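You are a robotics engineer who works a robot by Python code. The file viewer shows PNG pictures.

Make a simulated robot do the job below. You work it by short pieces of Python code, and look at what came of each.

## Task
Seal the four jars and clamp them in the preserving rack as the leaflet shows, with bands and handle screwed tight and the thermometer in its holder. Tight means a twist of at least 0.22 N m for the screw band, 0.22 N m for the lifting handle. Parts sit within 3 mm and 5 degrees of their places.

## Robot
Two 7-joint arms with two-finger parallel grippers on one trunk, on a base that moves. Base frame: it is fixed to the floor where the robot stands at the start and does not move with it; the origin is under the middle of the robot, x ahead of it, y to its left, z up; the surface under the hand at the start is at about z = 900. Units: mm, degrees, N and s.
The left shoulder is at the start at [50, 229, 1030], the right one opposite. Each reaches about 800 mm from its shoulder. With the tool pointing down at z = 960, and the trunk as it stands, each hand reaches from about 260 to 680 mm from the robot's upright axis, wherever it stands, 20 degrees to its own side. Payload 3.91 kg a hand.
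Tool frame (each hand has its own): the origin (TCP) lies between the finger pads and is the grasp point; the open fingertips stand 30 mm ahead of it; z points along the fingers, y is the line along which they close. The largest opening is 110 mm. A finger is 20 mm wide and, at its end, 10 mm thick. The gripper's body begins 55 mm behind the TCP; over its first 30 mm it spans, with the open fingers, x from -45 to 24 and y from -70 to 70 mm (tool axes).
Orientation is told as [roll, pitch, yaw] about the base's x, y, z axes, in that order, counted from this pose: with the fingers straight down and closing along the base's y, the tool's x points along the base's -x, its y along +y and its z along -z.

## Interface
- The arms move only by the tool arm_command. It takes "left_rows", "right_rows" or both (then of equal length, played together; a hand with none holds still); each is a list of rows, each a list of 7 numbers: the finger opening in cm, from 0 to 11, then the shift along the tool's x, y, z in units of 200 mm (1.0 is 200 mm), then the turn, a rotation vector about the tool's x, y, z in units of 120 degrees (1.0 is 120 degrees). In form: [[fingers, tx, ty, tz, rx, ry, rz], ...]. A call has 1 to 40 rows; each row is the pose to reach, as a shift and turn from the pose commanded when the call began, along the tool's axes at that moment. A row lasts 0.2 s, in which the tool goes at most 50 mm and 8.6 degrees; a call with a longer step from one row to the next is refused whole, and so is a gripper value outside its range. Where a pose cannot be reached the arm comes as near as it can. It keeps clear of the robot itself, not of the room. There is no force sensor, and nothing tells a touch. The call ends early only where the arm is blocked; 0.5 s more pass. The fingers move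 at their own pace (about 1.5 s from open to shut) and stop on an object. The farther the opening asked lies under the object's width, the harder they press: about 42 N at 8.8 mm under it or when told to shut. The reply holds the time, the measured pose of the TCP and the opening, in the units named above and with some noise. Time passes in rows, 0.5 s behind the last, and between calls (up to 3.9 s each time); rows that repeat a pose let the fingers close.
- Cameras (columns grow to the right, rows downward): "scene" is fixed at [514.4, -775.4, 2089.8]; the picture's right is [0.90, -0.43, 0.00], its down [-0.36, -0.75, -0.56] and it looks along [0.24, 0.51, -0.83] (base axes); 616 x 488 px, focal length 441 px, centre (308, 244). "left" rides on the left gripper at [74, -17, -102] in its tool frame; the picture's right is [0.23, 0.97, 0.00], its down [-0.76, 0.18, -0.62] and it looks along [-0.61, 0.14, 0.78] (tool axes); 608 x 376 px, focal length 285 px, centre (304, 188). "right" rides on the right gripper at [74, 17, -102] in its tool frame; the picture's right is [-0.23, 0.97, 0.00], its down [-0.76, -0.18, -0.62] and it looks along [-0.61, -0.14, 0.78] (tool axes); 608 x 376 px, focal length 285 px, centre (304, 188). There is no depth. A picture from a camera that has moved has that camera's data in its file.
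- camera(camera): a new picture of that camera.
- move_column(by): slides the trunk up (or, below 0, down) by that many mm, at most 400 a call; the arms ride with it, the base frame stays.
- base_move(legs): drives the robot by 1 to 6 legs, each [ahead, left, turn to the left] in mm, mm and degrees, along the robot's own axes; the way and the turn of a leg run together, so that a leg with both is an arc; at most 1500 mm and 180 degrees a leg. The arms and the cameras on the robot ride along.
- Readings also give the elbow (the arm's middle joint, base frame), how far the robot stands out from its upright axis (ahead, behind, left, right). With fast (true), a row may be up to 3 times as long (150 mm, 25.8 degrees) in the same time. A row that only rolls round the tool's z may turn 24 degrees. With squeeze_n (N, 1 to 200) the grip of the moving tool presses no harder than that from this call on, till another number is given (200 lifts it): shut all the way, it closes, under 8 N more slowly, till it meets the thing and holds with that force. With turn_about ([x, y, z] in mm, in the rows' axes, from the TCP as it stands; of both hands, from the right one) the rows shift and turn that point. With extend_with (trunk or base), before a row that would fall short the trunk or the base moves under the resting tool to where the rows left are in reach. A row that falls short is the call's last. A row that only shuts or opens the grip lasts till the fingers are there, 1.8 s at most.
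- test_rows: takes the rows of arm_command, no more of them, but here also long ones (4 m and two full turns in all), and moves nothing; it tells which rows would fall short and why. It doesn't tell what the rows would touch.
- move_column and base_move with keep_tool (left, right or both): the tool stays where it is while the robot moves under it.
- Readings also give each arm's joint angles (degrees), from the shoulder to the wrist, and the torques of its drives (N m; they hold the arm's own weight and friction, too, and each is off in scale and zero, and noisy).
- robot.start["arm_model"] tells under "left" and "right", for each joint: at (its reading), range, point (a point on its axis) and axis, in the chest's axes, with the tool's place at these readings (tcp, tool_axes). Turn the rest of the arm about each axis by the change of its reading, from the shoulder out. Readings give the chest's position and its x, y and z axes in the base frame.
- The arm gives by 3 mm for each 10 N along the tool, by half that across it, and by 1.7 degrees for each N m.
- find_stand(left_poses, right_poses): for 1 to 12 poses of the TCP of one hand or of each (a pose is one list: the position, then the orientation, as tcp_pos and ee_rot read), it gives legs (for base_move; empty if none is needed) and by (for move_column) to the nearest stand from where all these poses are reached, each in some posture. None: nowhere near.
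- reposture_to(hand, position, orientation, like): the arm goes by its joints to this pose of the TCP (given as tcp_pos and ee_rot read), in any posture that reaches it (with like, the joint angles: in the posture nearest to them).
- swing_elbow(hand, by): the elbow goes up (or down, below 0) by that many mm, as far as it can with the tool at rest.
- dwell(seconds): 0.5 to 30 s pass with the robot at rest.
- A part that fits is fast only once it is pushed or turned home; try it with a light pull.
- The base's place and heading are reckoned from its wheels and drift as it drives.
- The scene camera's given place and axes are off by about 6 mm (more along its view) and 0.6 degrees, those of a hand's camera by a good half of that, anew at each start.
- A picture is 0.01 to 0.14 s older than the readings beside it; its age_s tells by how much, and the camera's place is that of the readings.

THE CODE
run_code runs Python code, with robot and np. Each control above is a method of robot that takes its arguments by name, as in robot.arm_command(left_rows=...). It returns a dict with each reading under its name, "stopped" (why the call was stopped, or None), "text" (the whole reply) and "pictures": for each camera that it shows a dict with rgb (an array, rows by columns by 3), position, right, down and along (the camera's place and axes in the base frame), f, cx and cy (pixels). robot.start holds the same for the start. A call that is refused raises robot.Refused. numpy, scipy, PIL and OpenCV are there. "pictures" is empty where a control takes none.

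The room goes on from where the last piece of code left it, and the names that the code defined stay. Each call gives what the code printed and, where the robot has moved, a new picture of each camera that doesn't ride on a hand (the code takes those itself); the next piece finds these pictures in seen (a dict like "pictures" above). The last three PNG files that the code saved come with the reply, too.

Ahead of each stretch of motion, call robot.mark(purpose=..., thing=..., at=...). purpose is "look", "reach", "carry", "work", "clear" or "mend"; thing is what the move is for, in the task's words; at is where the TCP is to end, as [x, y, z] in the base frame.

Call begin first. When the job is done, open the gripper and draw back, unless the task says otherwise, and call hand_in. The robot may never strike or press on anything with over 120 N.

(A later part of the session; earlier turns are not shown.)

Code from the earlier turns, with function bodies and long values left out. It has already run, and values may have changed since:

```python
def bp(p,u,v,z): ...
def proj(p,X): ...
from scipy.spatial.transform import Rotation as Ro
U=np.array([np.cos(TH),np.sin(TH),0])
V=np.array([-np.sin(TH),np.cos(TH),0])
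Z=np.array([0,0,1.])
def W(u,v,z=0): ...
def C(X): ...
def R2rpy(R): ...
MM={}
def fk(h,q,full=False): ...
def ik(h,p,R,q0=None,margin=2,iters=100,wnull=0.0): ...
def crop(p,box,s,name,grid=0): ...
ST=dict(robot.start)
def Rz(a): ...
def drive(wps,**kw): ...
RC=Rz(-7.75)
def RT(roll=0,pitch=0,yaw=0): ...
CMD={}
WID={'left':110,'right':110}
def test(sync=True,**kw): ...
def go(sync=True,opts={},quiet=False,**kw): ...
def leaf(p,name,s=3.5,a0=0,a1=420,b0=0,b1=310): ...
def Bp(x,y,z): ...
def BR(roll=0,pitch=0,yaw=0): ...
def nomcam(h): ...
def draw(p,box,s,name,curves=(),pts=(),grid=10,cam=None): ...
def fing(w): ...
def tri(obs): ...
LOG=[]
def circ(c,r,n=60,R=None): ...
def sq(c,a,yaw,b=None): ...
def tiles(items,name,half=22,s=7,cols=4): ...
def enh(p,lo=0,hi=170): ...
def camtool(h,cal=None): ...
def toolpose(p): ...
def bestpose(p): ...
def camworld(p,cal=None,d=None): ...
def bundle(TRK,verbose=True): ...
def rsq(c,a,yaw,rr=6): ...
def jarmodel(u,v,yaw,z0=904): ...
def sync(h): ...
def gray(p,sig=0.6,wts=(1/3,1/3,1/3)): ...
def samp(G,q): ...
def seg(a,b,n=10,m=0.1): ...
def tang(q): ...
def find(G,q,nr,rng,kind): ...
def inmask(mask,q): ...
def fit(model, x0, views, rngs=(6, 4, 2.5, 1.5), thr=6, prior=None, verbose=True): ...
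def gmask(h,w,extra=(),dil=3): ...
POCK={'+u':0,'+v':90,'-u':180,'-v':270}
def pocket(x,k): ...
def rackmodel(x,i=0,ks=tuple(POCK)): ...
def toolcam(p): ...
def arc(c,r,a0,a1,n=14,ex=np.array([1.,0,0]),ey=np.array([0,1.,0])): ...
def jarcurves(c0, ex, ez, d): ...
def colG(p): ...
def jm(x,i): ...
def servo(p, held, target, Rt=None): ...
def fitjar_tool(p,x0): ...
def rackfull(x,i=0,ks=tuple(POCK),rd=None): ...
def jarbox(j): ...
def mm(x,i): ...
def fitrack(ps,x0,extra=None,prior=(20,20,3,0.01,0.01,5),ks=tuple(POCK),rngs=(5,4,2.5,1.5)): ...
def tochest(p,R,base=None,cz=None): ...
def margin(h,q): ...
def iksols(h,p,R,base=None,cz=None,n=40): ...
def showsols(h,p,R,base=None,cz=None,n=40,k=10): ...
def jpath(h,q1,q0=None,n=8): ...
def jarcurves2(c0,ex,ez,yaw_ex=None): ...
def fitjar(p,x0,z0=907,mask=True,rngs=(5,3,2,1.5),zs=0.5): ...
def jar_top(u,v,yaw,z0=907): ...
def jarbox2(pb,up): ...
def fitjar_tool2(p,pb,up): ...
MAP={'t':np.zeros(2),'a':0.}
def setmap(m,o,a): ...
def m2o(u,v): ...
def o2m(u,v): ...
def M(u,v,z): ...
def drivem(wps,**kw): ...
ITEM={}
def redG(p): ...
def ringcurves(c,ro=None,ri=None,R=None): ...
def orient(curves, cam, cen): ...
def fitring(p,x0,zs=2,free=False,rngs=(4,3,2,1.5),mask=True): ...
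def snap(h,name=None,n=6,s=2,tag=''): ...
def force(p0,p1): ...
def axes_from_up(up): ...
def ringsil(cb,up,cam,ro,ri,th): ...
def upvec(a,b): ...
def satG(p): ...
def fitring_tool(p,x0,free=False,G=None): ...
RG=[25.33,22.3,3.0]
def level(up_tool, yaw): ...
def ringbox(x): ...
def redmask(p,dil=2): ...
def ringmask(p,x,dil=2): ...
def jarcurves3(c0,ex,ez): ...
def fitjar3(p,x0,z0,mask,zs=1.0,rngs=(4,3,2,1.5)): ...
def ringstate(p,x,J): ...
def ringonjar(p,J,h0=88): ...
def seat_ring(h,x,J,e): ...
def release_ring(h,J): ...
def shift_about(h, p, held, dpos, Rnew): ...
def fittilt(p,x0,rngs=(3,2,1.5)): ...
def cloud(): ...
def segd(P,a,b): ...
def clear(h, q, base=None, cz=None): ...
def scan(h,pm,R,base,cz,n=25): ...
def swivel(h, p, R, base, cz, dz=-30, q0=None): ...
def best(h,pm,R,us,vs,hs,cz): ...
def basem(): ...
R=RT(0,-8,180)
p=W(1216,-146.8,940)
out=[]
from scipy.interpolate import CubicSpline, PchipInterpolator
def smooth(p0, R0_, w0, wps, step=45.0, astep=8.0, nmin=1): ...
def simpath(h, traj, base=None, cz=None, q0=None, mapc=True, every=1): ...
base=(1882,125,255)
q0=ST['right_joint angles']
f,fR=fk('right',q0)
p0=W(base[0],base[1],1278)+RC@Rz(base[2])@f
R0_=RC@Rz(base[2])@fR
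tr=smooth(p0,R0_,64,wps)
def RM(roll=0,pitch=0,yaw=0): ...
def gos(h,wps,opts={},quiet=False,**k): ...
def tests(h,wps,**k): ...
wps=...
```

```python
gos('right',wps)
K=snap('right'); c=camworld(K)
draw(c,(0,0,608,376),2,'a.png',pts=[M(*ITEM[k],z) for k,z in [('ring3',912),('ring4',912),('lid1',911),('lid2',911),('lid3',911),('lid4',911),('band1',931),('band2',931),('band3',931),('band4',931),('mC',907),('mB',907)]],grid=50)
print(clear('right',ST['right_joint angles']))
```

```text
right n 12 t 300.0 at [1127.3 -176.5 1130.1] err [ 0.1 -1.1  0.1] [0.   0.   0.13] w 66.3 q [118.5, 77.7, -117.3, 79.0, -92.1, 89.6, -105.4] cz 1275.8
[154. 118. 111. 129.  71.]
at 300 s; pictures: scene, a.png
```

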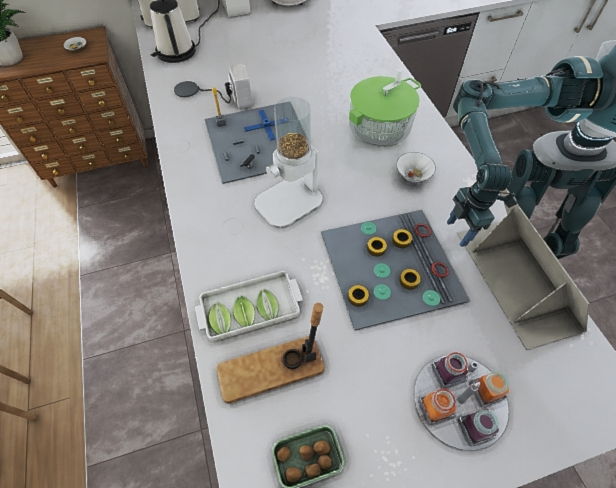

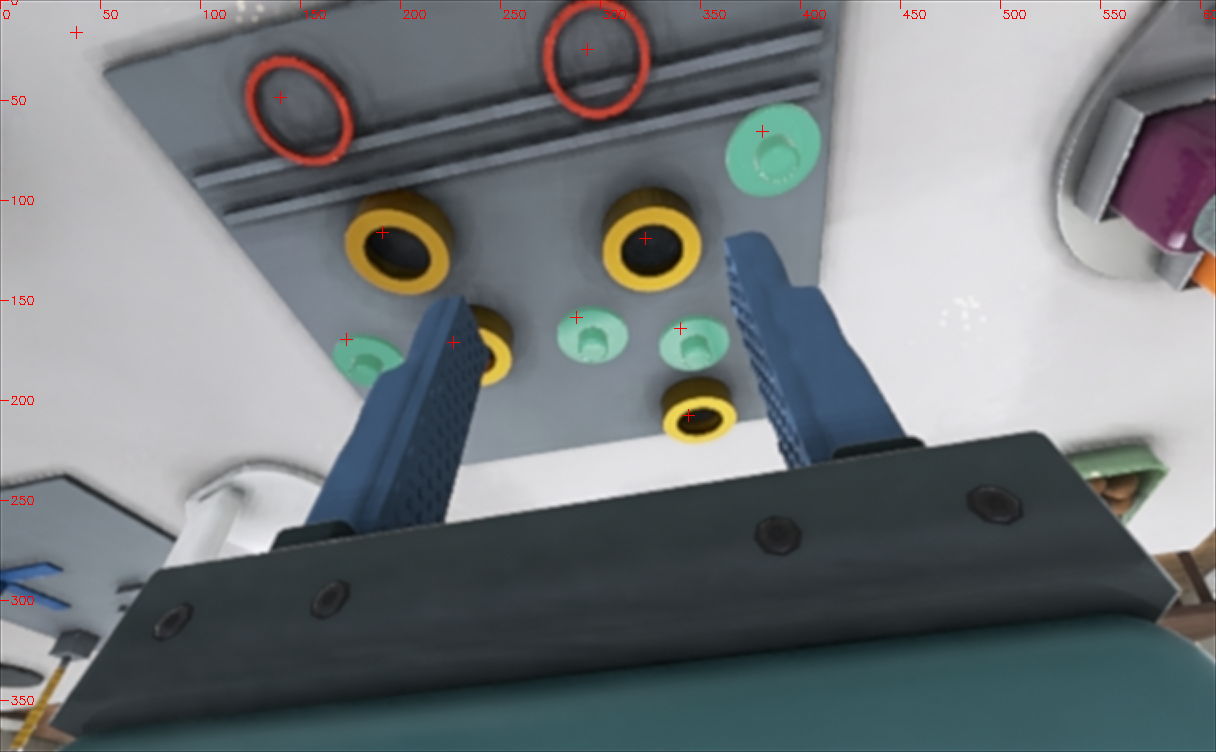

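```python
def remap(obs):
    # obs: list of (map uv, odom uv)
    A=np.array([o[0] for o in obs],float);B=np.array([o[1][:2] for o in obs],float); a0=A.mean(0);b0=B.mean(0)
    Hh=(A-a0).T@(B-b0); ang=np.degrees(np.arctan2(Hh[0,1]-Hh[1,0],Hh[0,0]+Hh[1,1])) if len(obs)>1 else MAP['a']
    setmap(a0,b0,ang); print('MAP',MAP,'res',[(m2o(*a)-b).round(1).tolist() for a,b in zip(A,B)])
obs=[]
for k,px,z in [('ring3',(149.5,55),913),('ring4',(298,29),913),('lid4',(386.5,75),911),('lid2',(296,167.5),911),('lid3',(346.5,171.5),911),('band1',(198,125),931),('band3',(325.5,124.5),931),('band4',(349.5,209),931),('mB',(52,35),907)]:
    X=C(bp(c,*px,z)); obs.append((ITEM[k],X))
remap(obs); print(basem())
x4,cv4=fittilt(K,[*m2o(*ITEM['ring4']),11,0,0]); x3,cv3=fittilt(K,[*m2o(*ITEM['ring3']),9,0,0])
draw(c,(100,0,420,130),4,'a.png',cv4+cv3)
print(clear('right',ST['right_joint angles']))
```

```text
MAP {'t': array([-99.85964532, -44.63814802]), 'a': np.float64(0.5381485620148238)} res [[-5.9, 3.5], [-6.1, 0.3], [2.9, 1.7], [7.6, 0.7], [6.9, 1.2], [-0.2, -2.1], [-2.3, -2.6], [-4.9, 0.7], [2.0, -3.4]]
(np.float64(1896.1545273330444), np.float64(114.81285873270399), np.float64(253.71185143798516))
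fit [1116.9  -180.69   17.84   -2.95    0.65] n 47 of 96 med 0.41 inl 0.79
fit [1129.08  -21.84   10.11   -2.23   -0.06] n 46 of 96 med 0.27 inl 0.83
[155. 112. 102. 118.  63.]
at 300 s; pictures: a.png
```

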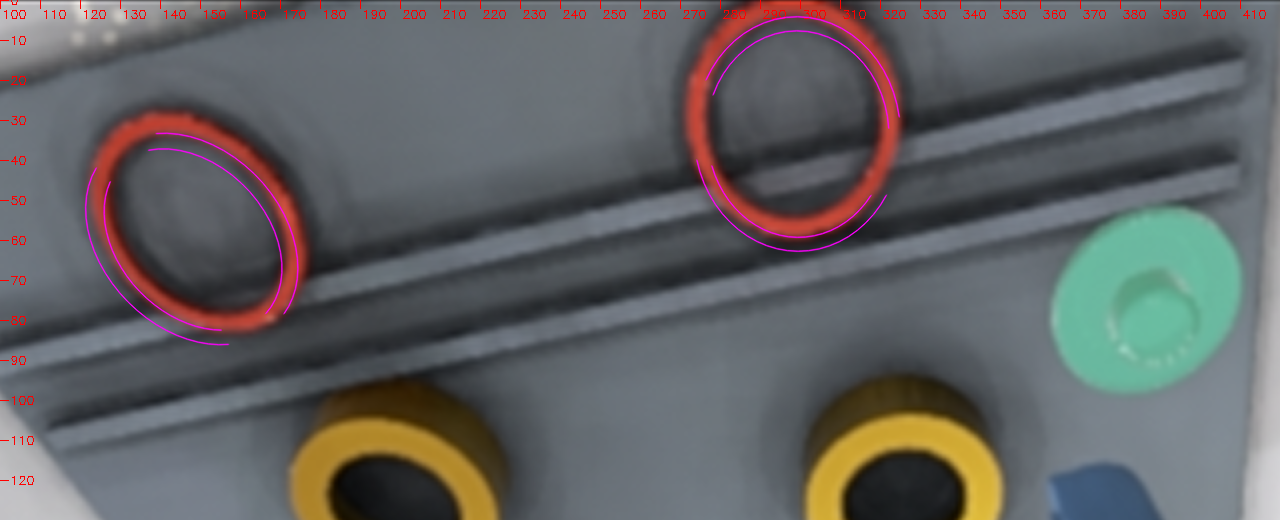

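```python
x4,cv4=fittilt(K,[*obs[1][1][:2],11,0,0]); x3,cv3=fittilt(K,[*obs[0][1][:2],9,0,0])
draw(c,(100,0,420,130),4,'a.png',cv4+cv3)
sc=robot.camera(camera='scene')['pictures']['scene']
def o2mW(X): u,v,z=C(X); return W(*o2m(u,v),z)
T,R=bestpose(K)
pts=[o2mW(T+R@[0,s*38,30]) for s in(1,-1)]+[W(1379,-33,1169),W(1379,-455,1169),W(1527,-455,903),W(*ITEM['ring4'],913),W(*ITEM['ring3'],913)]
draw(sc,(400,140,600,350),5,'b.png',pts=pts)
```

```text
fit [1122.29 -180.88    4.39    3.95   10.14] n 89 of 96 med 0.27 inl 0.9
fit [1132.35  -25.73    9.54   -0.13    0.36] n 96 of 96 med 0.2 inl 1.0
at 300 s; pictures: a.png, b.png
```

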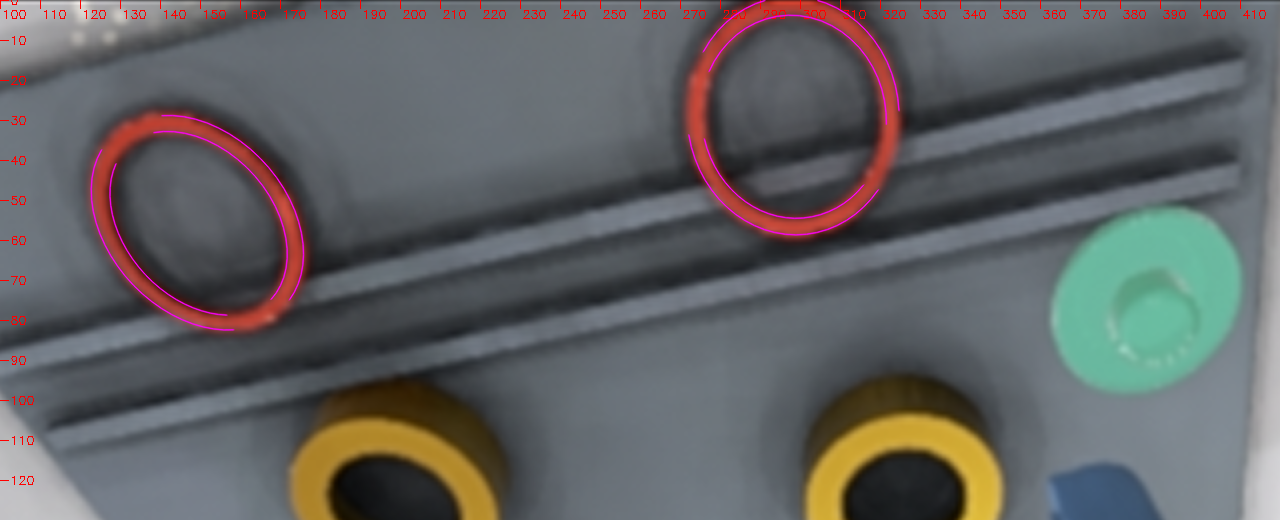

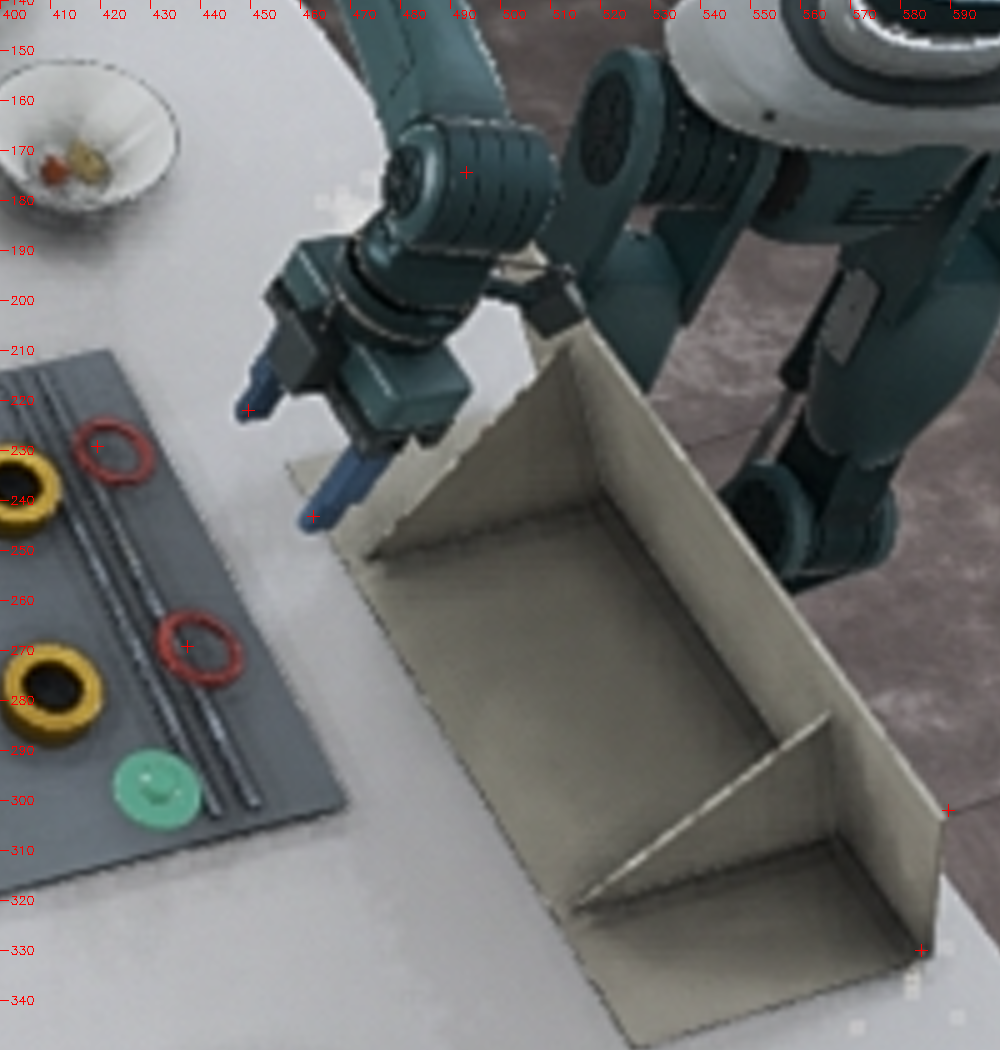

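```python
ITEM['ring4']=o2m(1120.5,-181); ITEM['ring3']=o2m(*x3[:2]); print(ITEM['ring4'],ITEM['ring3'])
Rg=RM(0,-9,-180-2.5)   # closing line along the rib
tip=W(1123.5,-181,911); pg=tip-Rg@[0,0,30]
tr=smooth(*CMD['right'],66,[dict(p=pg-Rg@[0,0,32],R=Rg)]); q=simpath('right',tr+[(pg,Rg,66)])
```

```text
[1219.02506165 -147.81785305] [1232.33527407    7.33234522]
0 [1129. -177. 1091.] [ 114.   78. -119.   80.  -92.   83. -104.] 0.0 [151.  91.  87. 109.  39.]
1 [1130. -178. 1051.] [ 110.   77. -122.   80.  -92.   77. -102.] 0.0 [145.  71.  79. 110.  35.]
2 [1132. -180. 1012.] [ 105.   76. -124.   79.  -91.   70. -100.] 0.0 [135.  52.  71. 121.  51.]
3 [1133. -181.  972.] [ 100.   73. -125.   76.  -90.   64.  -99.] 0.0 [120.  36.  66. 120.  69.]
4 [1128. -181.  941.] [  95.   70. -126.   72.  -88.   58. -100.] 0.0 [104.  27.  77. 114.  67.]
at 300 s; pictures: none, as the robot has not moved
```

```python
gos('right',[dict(p=pg-Rg@[0,0,32],R=Rg)])
K=snap('right'); c=camworld(K)
x4,cv4=fittilt(K,[1120.5,-181,11,0,0],rngs=(5,3,2,1.5))
draw(c,(180,20,440,220),4,'a.png',cv4)
sc=robot.camera(camera='scene')['pictures']['scene']; crop(sc,(400,120,600,330),4,'b.png');
```

```text
right n 4 t 301.3 at [1134.8 -179.7  972.4] err [1.6 1.6 0.2] [ 0.29 -0.11 -0.03] w 66.3 q [98.2, 73.2, -123.8, 76.8, -91.0, 64.1, -98.4] cz 1277.5
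fit [1119.58 -179.16   13.24   -0.79    0.6 ] n 96 of 96 med 0.24 inl 0.96
at 301 s; pictures: scene, a.png, b.png
```

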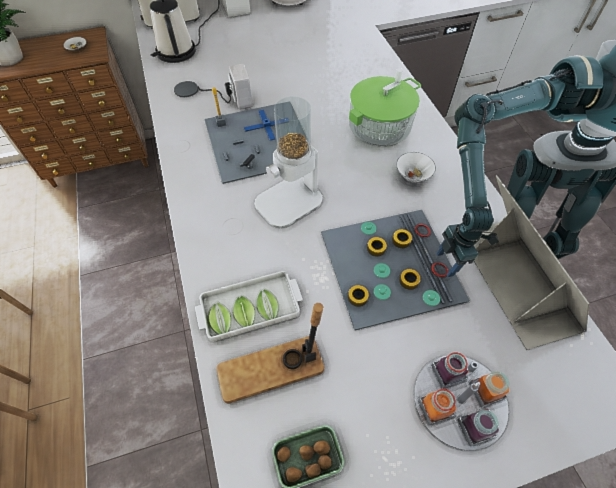

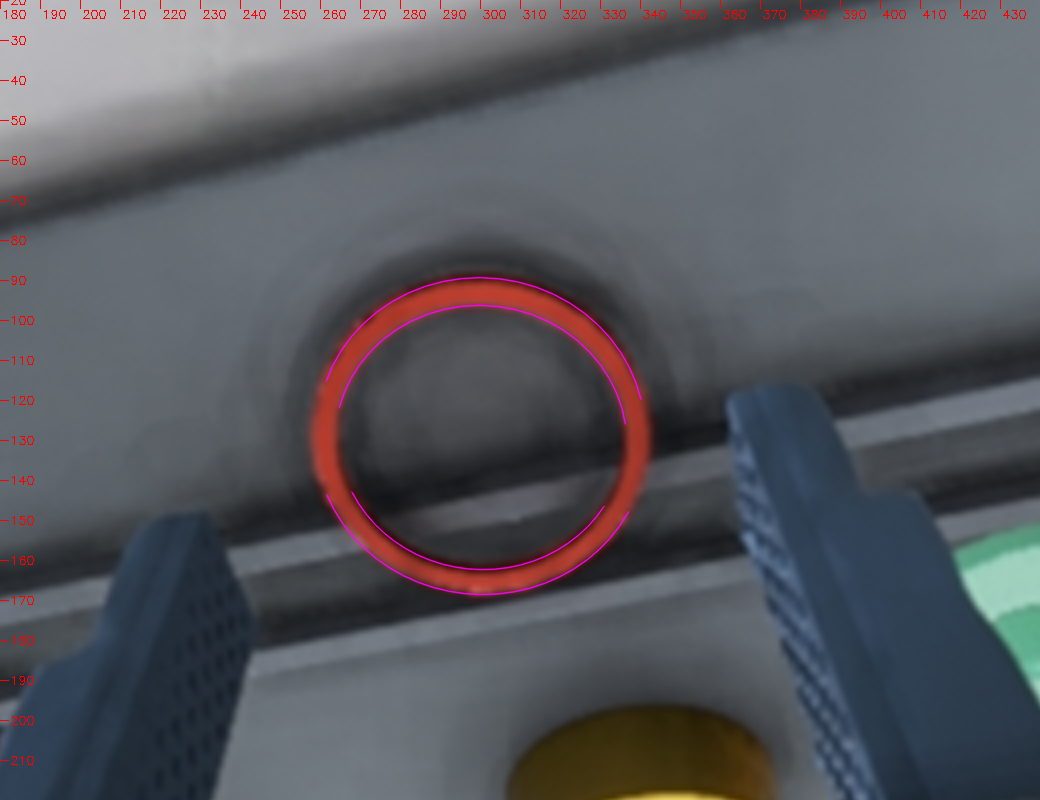

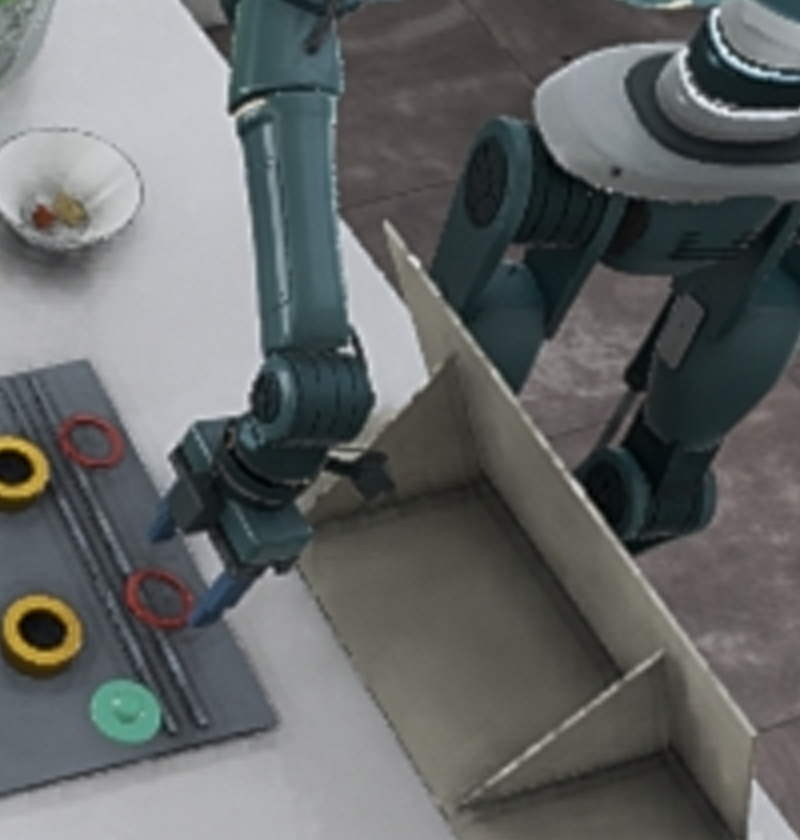

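```python
def ribedge(c,p,u0,vs,z=914):
    G=gray(p,0.6); out=[]
    for v in vs:
        us=np.arange(u0-8,u0+8,0.1); q=proj(c,np.array([W(u,v,z) for u in us])); g=samp(G,q); d=g[6:]-g[:-6]
        out.append((v,round(us[3:-3][d.argmin()],1),round(us[3:-3][d.argmax()],1)))
    return out
print(ribedge(c,K,1106,[-250,-240,-185,-175,-170,-148,-135,-125]))
T,R=bestpose(K); print(C(T))
```

```text
[(-250, np.float64(1108.3), np.float64(1102.2)), (-240, np.float64(1108.3), np.float64(1102.8)), (-185, np.float64(1110.1), np.float64(1104.1)), (-175, np.float64(1110.7), np.float64(1104.4)), (-170, np.float64(1110.3), np.float64(1104.4)), (-148, np.float64(1110.8), np.float64(1104.7)), (-135, np.float64(1111.3), np.float64(1105.3)), (-125, np.float64(1098.5), np.float64(1111.0))]
[1134.47393319 -180.96823424  972.49787545]
at 301 s; pictures: none, as the robot has not moved
```

```python
Rg=RT(0,-10.5,-181.5)
tip=W(1123.2,-179.3,911.5)
d=tip-(T+R@[0,0,30])
wp=shift_about('right',K,[0,0,30],d,Rg)
gos('right',[dict(wp,w=62,n=3)])
K2=snap('right'); c=camworld(K2)
x4,cv4=fittilt(K2,x4)
T,R=bestpose(K2); print('tip',C(T+R@[0,0,30]).round(1),force(K,K2))
up=Z+U*np.tan(np.radians(x4[2]))+V*np.tan(np.radians(x4[3])); up/=np.linalg.norm(up)
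cb=W(x4[0],x4[1],907+x4[4]+RG[0]*np.sqrt(1-up[2]**2)); print('ring in tool',(R.T@(cb-T)).round(2),(R.T@up).round(3))
draw(c,(180,60,440,260),4,'a.png',cv4);
```

```text
right n 3 t 302.4 at [1127.6 -179.7  940.4] err [ 0.2  0.1 -0.3] [ 0.31 -0.04 -0.  ] w 61.6 q [93.1, 71.0, -124.4, 73.9, -91.4, 58.2, -98.2] cz 1277.5
fit [1119.84 -180.39   13.36   -2.32    0.44] n 88 of 96 med 0.28 inl 0.8
tip [1122.2 -180.8  910.7] [-1.2 -3.6 -2.9]
ring in tool [-2.78 -0.31 27.83] [ 0.049  0.033 -0.998]
at 302 s; pictures: scene, a.png
```

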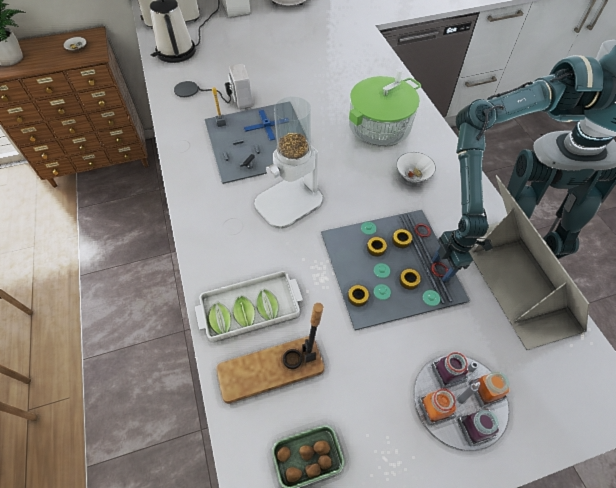

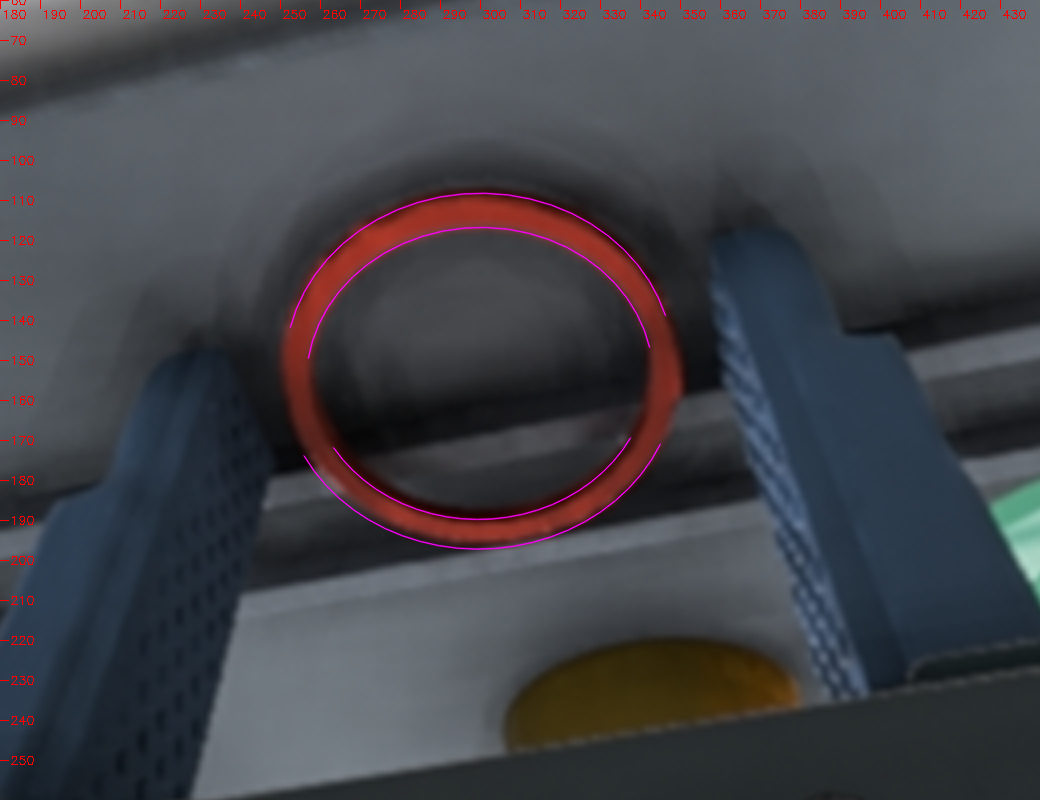

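```python
def fittilt2(p,x0,G,prior=(10,10,0.3,0.3,3),thr=8):
    c=camworld(p)
    def m(x,i):
        up=Z+U*np.tan(np.radians(x[2]))+V*np.tan(np.radians(x[3])); up/=np.linalg.norm(up)
        cb=W(x[0],x[1],907+x[4]+RG[0]*np.sqrt(1-up[2]**2)); return ringsil(cb,up,c,*RG)
    x=fit(m,x0,[(c,G,gmask(p['h'],p['w'],[],1))],rngs=(3,2,1.5),thr=thr,prior=list(prior))
    T,R=bestpose(p); up=Z+U*np.tan(np.radians(x[2]))+V*np.tan(np.radians(x[3])); up/=np.linalg.norm(up)
    cb=W(x[0],x[1],907+x[4]+RG[0]*np.sqrt(1-up[2]**2)); print('   in tool',(R.T@(cb-T)).round(2))
    return x,[P for P,k in m(x,0)]
for P_ in (K,K2):
    for G in (redG(P_),gray(P_,0.5,(1,0,0))):
        x,cv=fittilt2(P_,[1119.8,-180,11.6,-0.3,0],G,prior=(10,10,0.05,0.05,3))
draw(camworld(K2),(230,90,370,220),7,'a.png',cv);
for L in LOG[::-1]:
    if abs(L['w']-50)<2: print(L['h'],L['t'],L['w'])
```

```text
fit [1120.45 -179.34   11.6    -0.3     2.52] n 96 of 96 med 0.27 inl 1.0
   in tool [-4.88 -0.83 59.37]
fit [1119.98 -179.18   11.6    -0.3     2.24] n 95 of 96 med 0.46 inl 0.82
   in tool [-5.3  -0.96 59.72]
fit [1119.94 -180.6    11.61   -0.29    0.92] n 81 of 96 med 0.22 inl 0.9
   in tool [-2.61 -0.11 28.17]
fit [1119.35 -180.42   11.6    -0.3     0.35] n 72 of 96 med 0.37 inl 0.88
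   in tool [-3.09 -0.27 28.83]
left 276.4 50.3
left 275.7 50.3
left 275.0 50.3
left 274.6 50.3
left 273.9 50.4
left 273.3 50.3
left 272.7 49.9
left 272.0 49.9
right 266.8 50.2
right 266.2 50.2
right 265.5 50.2
right 263.1 50.2
left 263.1 49.9
left 247.2 49.9
left 243.1 49.9
right 236.6 50.2
right 227.5 50.2
right 226.3 50.2
at 302 s; pictures: a.png
```

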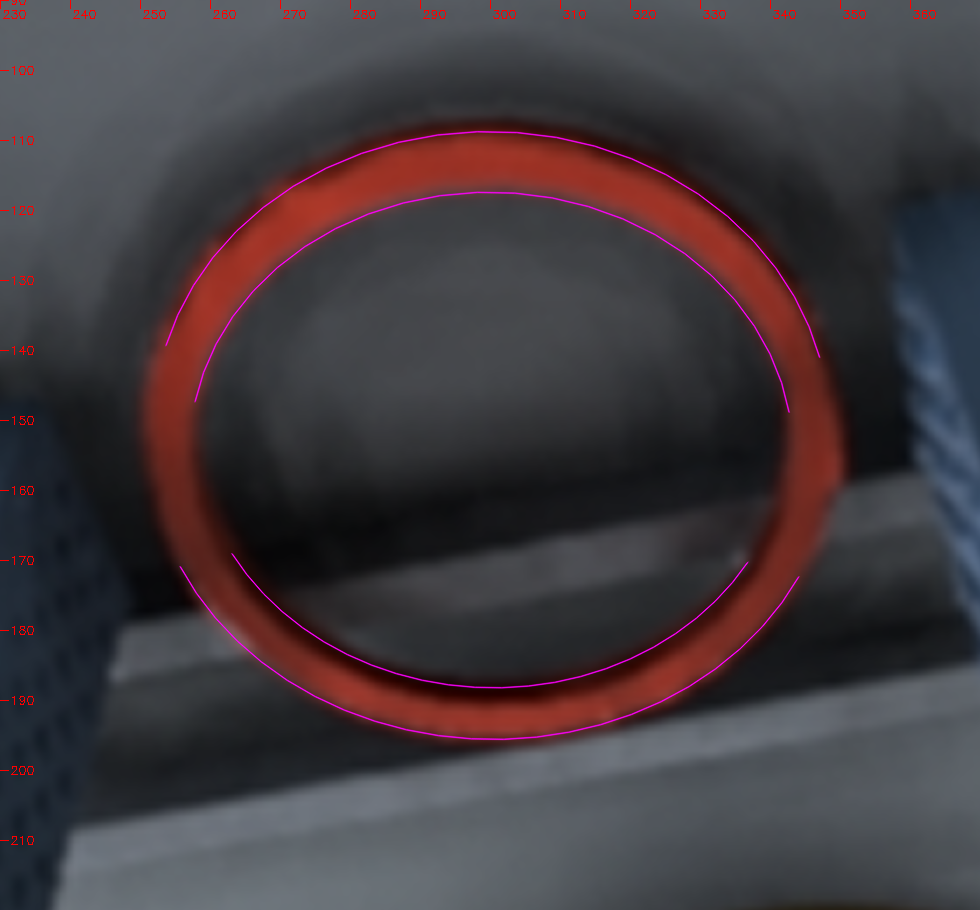

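```python
p0,R0c=CMD['right']
go(sync=False,opts=dict(squeeze_n=15),right=[dict(p=p0+Z*0.8,n=1),dict(w=30,n=5)])
K3=snap('right')
xr=fitring_tool(K3,[-2.8,0,28.8,0,0]); print(ST['right_width'])
cc=toolcam(K3); draw(cc,(200,70,410,240),5,'a.png',[P for P,k in ringsil(xr[:3],upvec(xr[3],xr[4]),cc,*RG)])
for L in LOG:
    if L['h']=='right' and abs(L['t']-263.1)<0.2: fitring_tool(L,[0,0,29,0,0])
```

```text
right n 6 t 304.5 at [1128.4 -180.   940.1] err [ 1.  -0.2 -1.4] [ 0.21 -0.04  0.02] w 49.8 q [93.2, 71.2, -124.3, 74.0, -91.5, 58.3, -98.2] cz 1277.5
fit [-1.6  -0.61 27.17 -5.42 -0.02 25.33 22.3   3.  ] n 40 of 96 med 0.23 inl 0.85
49.8
fit [ 0.22 -0.44 28.21 -1.51 -3.21 25.33 22.3   3.  ] n 30 of 96 med 0.27 inl 0.83
at 305 s; pictures: scene, a.png
```

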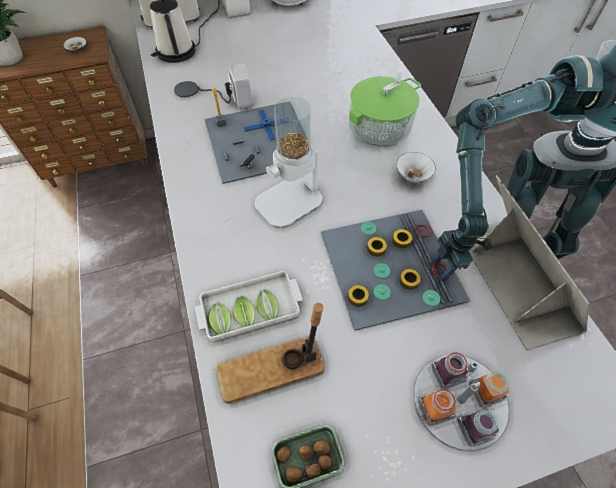

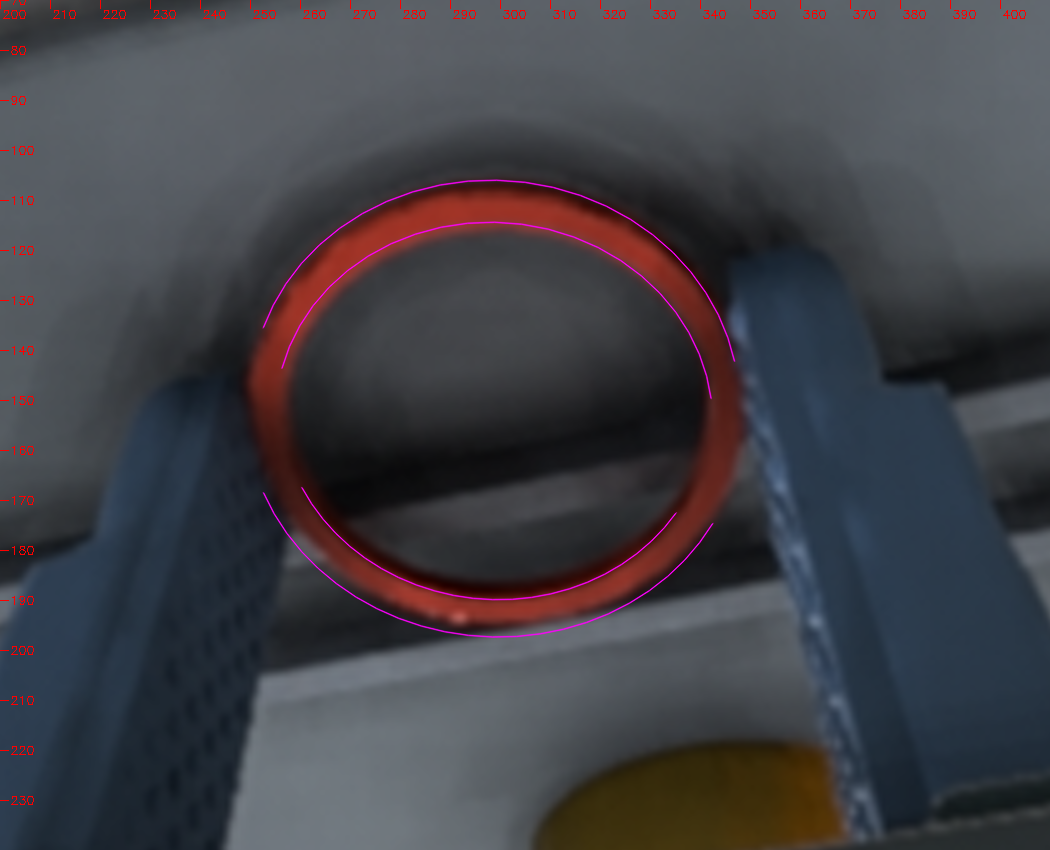

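```python
p0,R0c=CMD['right']
wps=[dict(p=p0+Z*60+U*2),dict(p=M(1218,-147,1110),R=RM(0,-3,-180)),dict(p=M(1235,-140,1225),R=RM(0,0,-165))]
tr=smooth(p0,R0c,30,wps); q=simpath('right',tr)
f,fR,P,A=fk('right',q,True); print('robot frame tcp',f.round(),'elbow',P[3].round())
def simdrive(qs,path,cz,n=6):
    for a,b in zip(path[:-1],path[1:]):
        for t in np.linspace(0,1,n+1)[1:]:
            bb=np.array(a)*(1-t)+np.array(b)*t
            print(bb.round(),[ (h,(np.r_[bb[:2],cz]+Rz(bb[2])@fk(h,q)[0]).round().tolist(),clear(h,q,bb,cz).tolist()) for h,q in qs.items()])
simdrive({'right':q},[basem(),(1925,-720,250),(1850,-990,222),(1600,-1080,188)],1278)
```

```text
0 [1129. -180.  982.] [ 100.   75. -123.   78.  -94.   65.  -98.] 0.0 [128.  38.  63. 125.  66.]
1 [1128. -180. 1023.] [ 105.   77. -121.   79.  -93.   72. -101.] 0.0 [139.  57.  74. 119.  47.]
2 [1123. -180. 1064.] [ 109.   77. -119.   77.  -90.   79. -106.] 0.0 [144.  82.  91. 118.  42.]
3 [1120. -180. 1104.] [ 113.   76. -116.   73.  -87.   86. -110.] 0.0 [147. 105. 107. 127.  64.]
4 [1121. -179. 1145.] [ 117.   76. -114.   71.  -86.   93. -116.] 0.0 [151. 125. 124. 133.  91.]
5 [1127. -177. 1185.] [ 121.   75. -112.   70.  -86.   99. -121.] 0.0 [156. 142. 143. 144. 123.]
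6 [1136. -173. 1225.] [ 125.   73. -111.   70.  -86.  106. -126.] 0.0 [160. 159. 166. 159. 158.]
robot frame tcp [ 427. -566.  -53.] elbow [ 141. -521.   55.]
[1901.  -24.  253.] [('right', [1235.0, -268.0, 1225.0], [96.0, 112.0, 165.0, 159.0, 157.0])]
[1906. -163.  252.] [('right', [1238.0, -400.0, 1225.0], [94.0, 110.0, 163.0, 158.0, 157.0])]
[1911. -303.  252.] [('right', [1240.0, -532.0, 1225.0], [95.0, 109.0, 175.0, 174.0, 171.0])]
[1915. -442.  251.] [('right', [1242.0, -664.0, 1225.0], [96.0, 109.0, 245.0, 227.0, 250.0])]
[1920. -581.  251.] [('right', [1245.0, -796.0, 1225.0], [119.0, 130.0, 347.0, 322.0, 360.0])]
[1925. -720.  250.] [('right', [1247.0, -927.0, 1225.0], [209.0, 219.0, 462.0, 423.0, 481.0])]
[1912. -765.  245.] [('right', [1220.0, -917.0, 1225.0], [210.0, 220.0, 446.0, 407.0, 481.0])]
[1900. -810.  241.] [('right', [1198.0, -905.0, 1225.0], [212.0, 222.0, 432.0, 393.0, 480.0])]
[1888. -855.  236.] [('right', [1180.0, -892.0, 1225.0], [214.0, 224.0, 418.0, 379.0, 479.0])]
[1875. -900.  231.] [('right', [1167.0, -880.0, 1225.0], [217.0, 227.0, 406.0, 368.0, 476.0])]
[1862. -945.  227.] [('right', [1158.0, -867.0, 1225.0], [222.0, 232.0, 395.0, 357.0, 466.0])]
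[1850. -990.  222.] [('right', [1154.0, -855.0, 1225.0], [228.0, 238.0, 385.0, 349.0, 457.0])]
[ 1808. -1005.   216.] [('right', [1129.0, -802.0, 1225.0], [205.0, 215.0, 344.0, 309.0, 417.0])]
[ 1767. -1020.   211.] [('right', [1111.0, -751.0, 1225.0], [185.0, 195.0, 309.0, 276.0, 382.0])]
[ 1725. -1035.   205.] [('right', [1099.0, -702.0, 1225.0], [170.0, 180.0, 280.0, 251.0, 352.0])]
[ 1683. -1050.   199.] [('right', [1093.0, -657.0, 1225.0], [158.0, 168.0, 258.0, 233.0, 328.0])]
[ 1642. -1065.   194.] [('right', [1093.0, -616.0, 1225.0], [149.0, 159.0, 243.0, 223.0, 309.0])]
[ 1600. -1080.   188.] [('right', [1099.0, -579.0, 1225.0], [144.0, 154.0, 234.0, 219.0, 294.0])]
at 305 s; pictures: none, as the robot has not moved
```

```python
robot.mark(purpose='carry',thing='sealing ring',at=M(1165,-524,1025).round().tolist())
wps=[dict(p=p0+Z*60+U*2),dict(p=M(1218,-147,1110),R=RM(0,-4,-180)),dict(p=M(1232,-142,1195),R=RM(0,-2,-170))]
gos('right',wps)
K=snap('right','a.png'); print(clear('right',ST['right_joint angles']))
simdrive({'right':ST['right_joint angles']},[basem(),(1925,-720,250)],ST['chest position'][2],4)
```

```text
right n 6 t 306.3 at [1133.2 -174.2 1195.1] err [-0.2  0.9  0.1] [ 0.02 -0.1  -0.29] w 49.8 q [122.3, 75.2, -111.6, 72.6, -87.1, 100.7, -119.8] cz 1277.3
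[158. 146. 144. 144. 128.]
[1903.  -94.  253.] [('right', [1233.0, -337.0, 1195.0], [85.0, 100.0, 142.0, 142.0, 126.0])]
[1911. -303.  252.] [('right', [1236.0, -535.0, 1195.0], [86.0, 99.0, 155.0, 153.0, 148.0])]
[1918. -511.  251.] [('right', [1240.0, -732.0, 1195.0], [88.0, 100.0, 282.0, 258.0, 296.0])]
[1925. -720.  250.] [('right', [1244.0, -930.0, 1195.0], [198.0, 208.0, 448.0, 409.0, 481.0])]
at 306 s; pictures: scene, a.png
```

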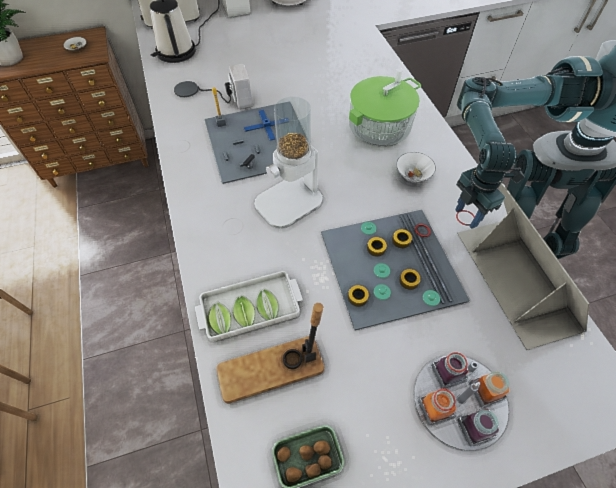

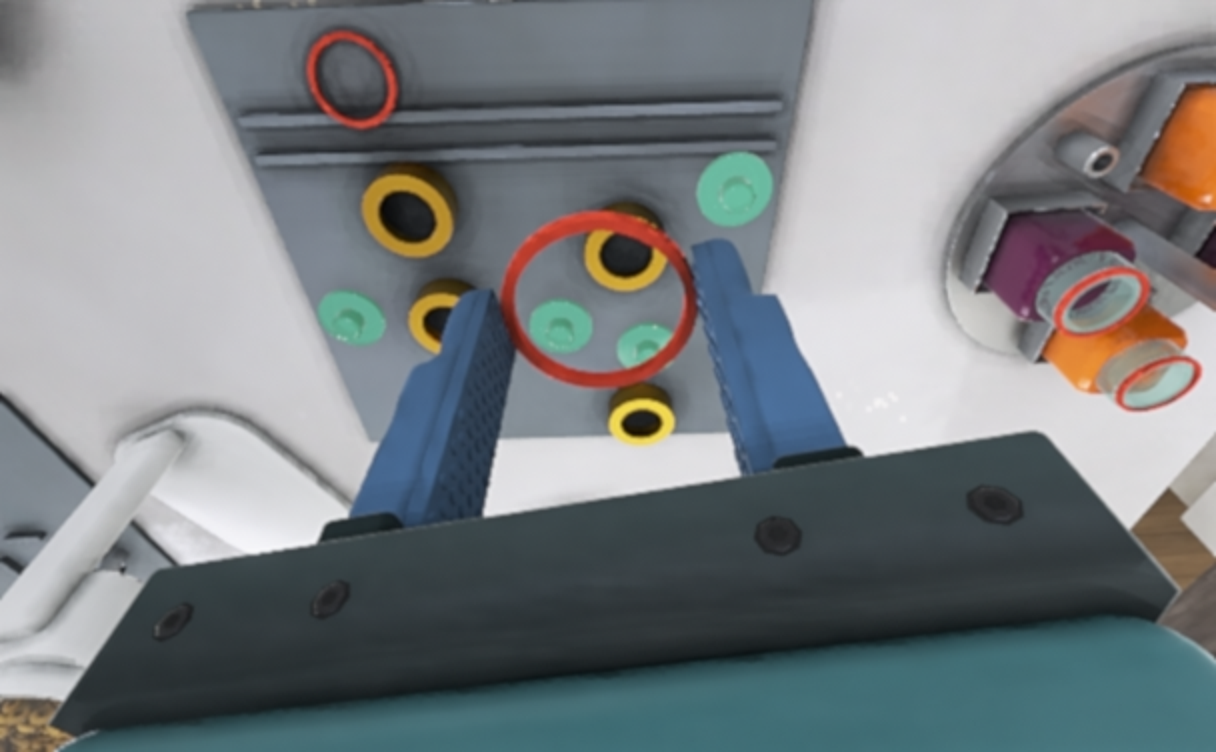

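```python
KM=K
xr=fitring_tool(K,[-2.8,0,28.5,0,0],G=redG(K))
drivem([(1925,-720,250),(1850,-990,222),(1600,-1080,188)])
K=snap('right'); c=camworld(K)
rk=m2o(*ITEM['rack']); RX0=np.array([rk[0],rk[1],MAP['a'],74.2,32.7,930.3])
draw(c,(0,0,608,376),2,'a.png',[P for P,k in rackfull(RX0)],grid=50);
```

```text
fit [-1.33 -0.07 28.1  -1.05  0.19 25.33 21.92  3.  ] n 91 of 96 med 0.16 inl 0.96
legs [[784.4, 287.5, -3.71], [268.4, 89.7, -28.0], [268.5, -24.4, -34.0]]
t 314.2 base uvh [ 1515.4 -1108.2] -171.55 chest z 1277.2 out [491.0, 295.0, 548.0, 614.0]
  left [ 1178.1 -1403.3  1227.1] [  -0.1   -6.  -161.2] w 64.2 q [119.8, 59.5, -96.2, 119.9, -72.8, 97.2, -109.3]
  right [1005.4 -612.6 1194.6] [ -0.2  -1.9 124.9] w 49.8 q [122.3, 75.2, -111.5, 72.7, -87.1, 100.8, -120.2]
map [ 1605. -1079.]
at 314 s; pictures: scene, a.png
```

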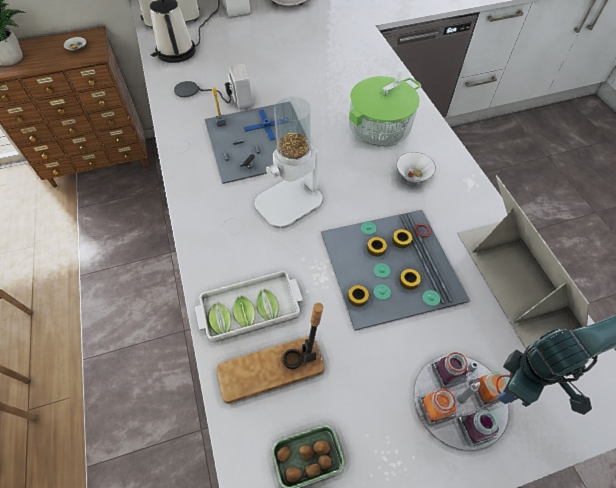

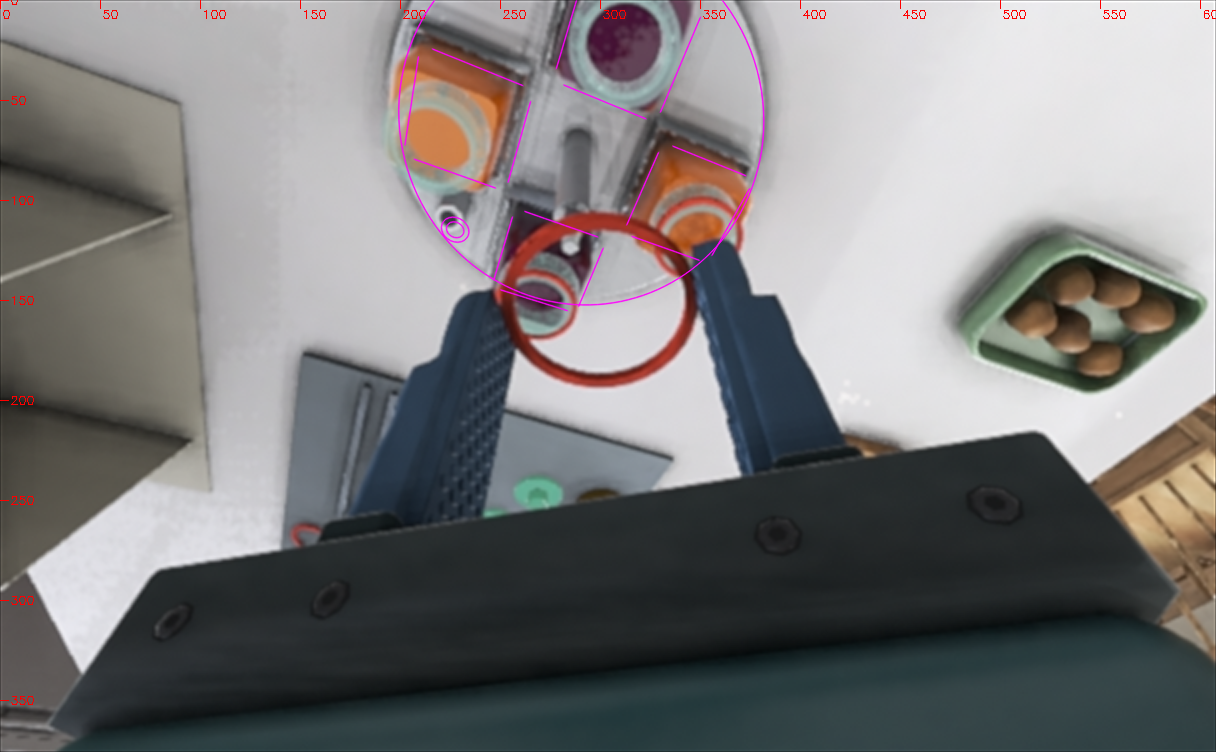

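```python
X=C(bp(c,224.5,107.5,940)); RX0[:2]=X[:2]-Rz(MAP['a'])[:2,:2]@[66,66]
xr=fitring_tool(K,xr,G=redG(K))
RX=fitrack([K],RX0,ringbox(xr))
draw(c,(170,0,410,180),5,'a.png',[P for P,k in rackfull(RX)]+[circ(pocket(RX,k)+Z*995,26.4) for k in POCK]);
setmap(ITEM['rack'],RX[:2],RX[2]); print(basem(),C(pocket(RX,'-v')))
```

```text
fit [-1.54 -0.02 28.42 -0.18  0.35 25.33 22.3   3.  ] n 78 of 96 med 0.44 inl 0.71
fit [1001.59 -565.76    0.86   74.2    32.7   929.38] n 146 of 359 med 0.28 inl 0.86
(np.float64(1596.2711842793215), np.float64(-1074.5410227887423), np.float64(187.59027889732673)) [1002.69999251 -639.95489887    0.        ]
at 314 s; pictures: a.png
```

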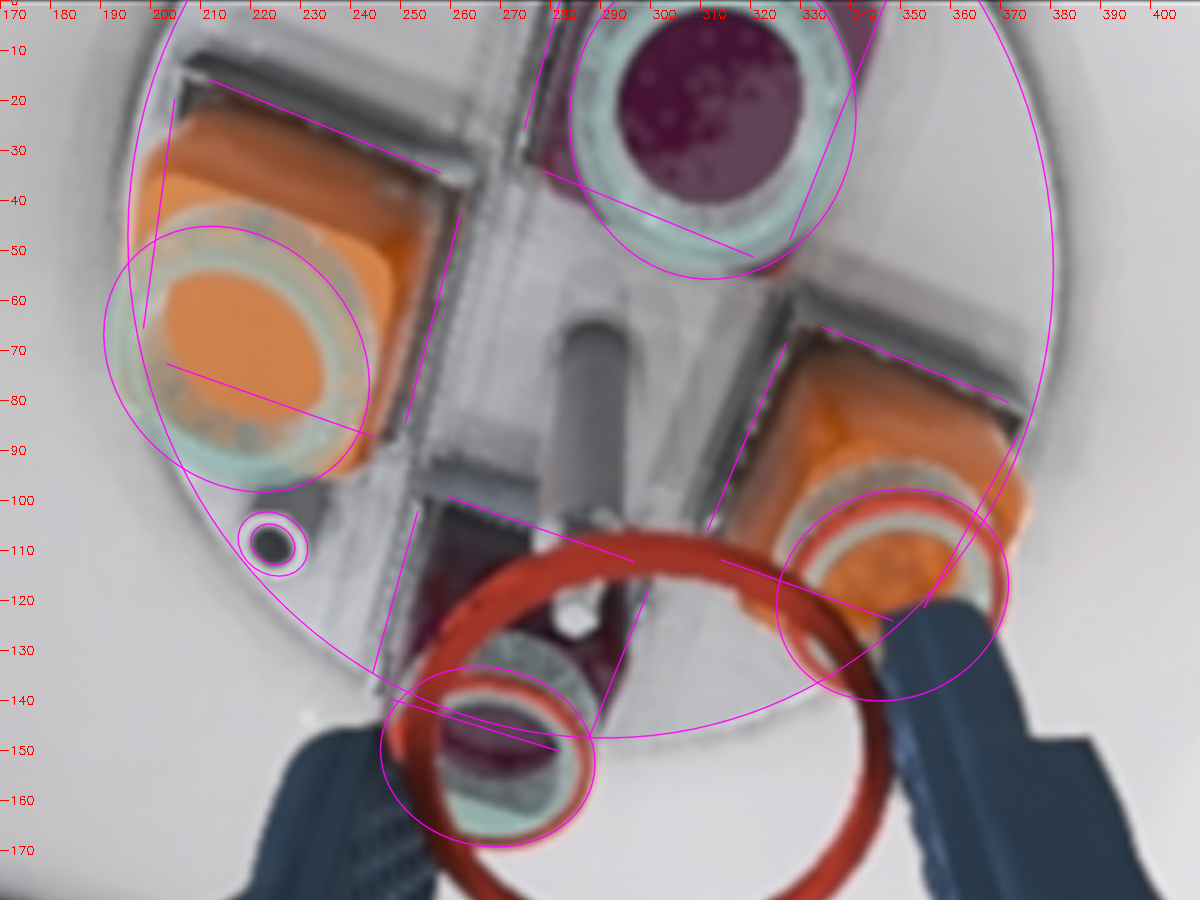

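```python
sync('right')
J=np.r_[C(pocket(RX,'-v'))[:2],907.]
robot.mark(purpose='carry',thing='sealing ring',at=(W(*J)+Z*116).round().tolist())
xr=np.array([-1.4,0,28.2,-0.6,0.2]+RG)
Rp=level(upvec(xr[3],xr[4]),127)
gos('right',[dict(p=W(*J)+Z*105-Rp@xr[:3],R=Rp,step=42)])
K=snap('right')
xr,J,cv,e=ringstate(K,xr,J)
draw(camworld(K),(220,80,380,230),6,'a.png',cv);
```

```text
right n 4 t 315.4 at [1005.  -640.2 1039.3] err [ 1.6  0.6 -0.9] [ 0.08  0.06 -0.25] w 49.8 q [102.8, 76.1, -115.1, 77.8, -83.7, 78.4, -117.9] cz 1277.3
fit [-1.92 -0.17 28.95 -0.95  0.2  25.33 22.3   3.  ] n 61 of 96 med 0.15 inl 0.95
fit [1003.87 -640.63  907.57] n 69 of 98 med 0.13 inl 1.0
ring bottom over jar bottom centre [ -0.     1.73 103.56] tilt 0.4
at 315 s; pictures: scene, a.png
```

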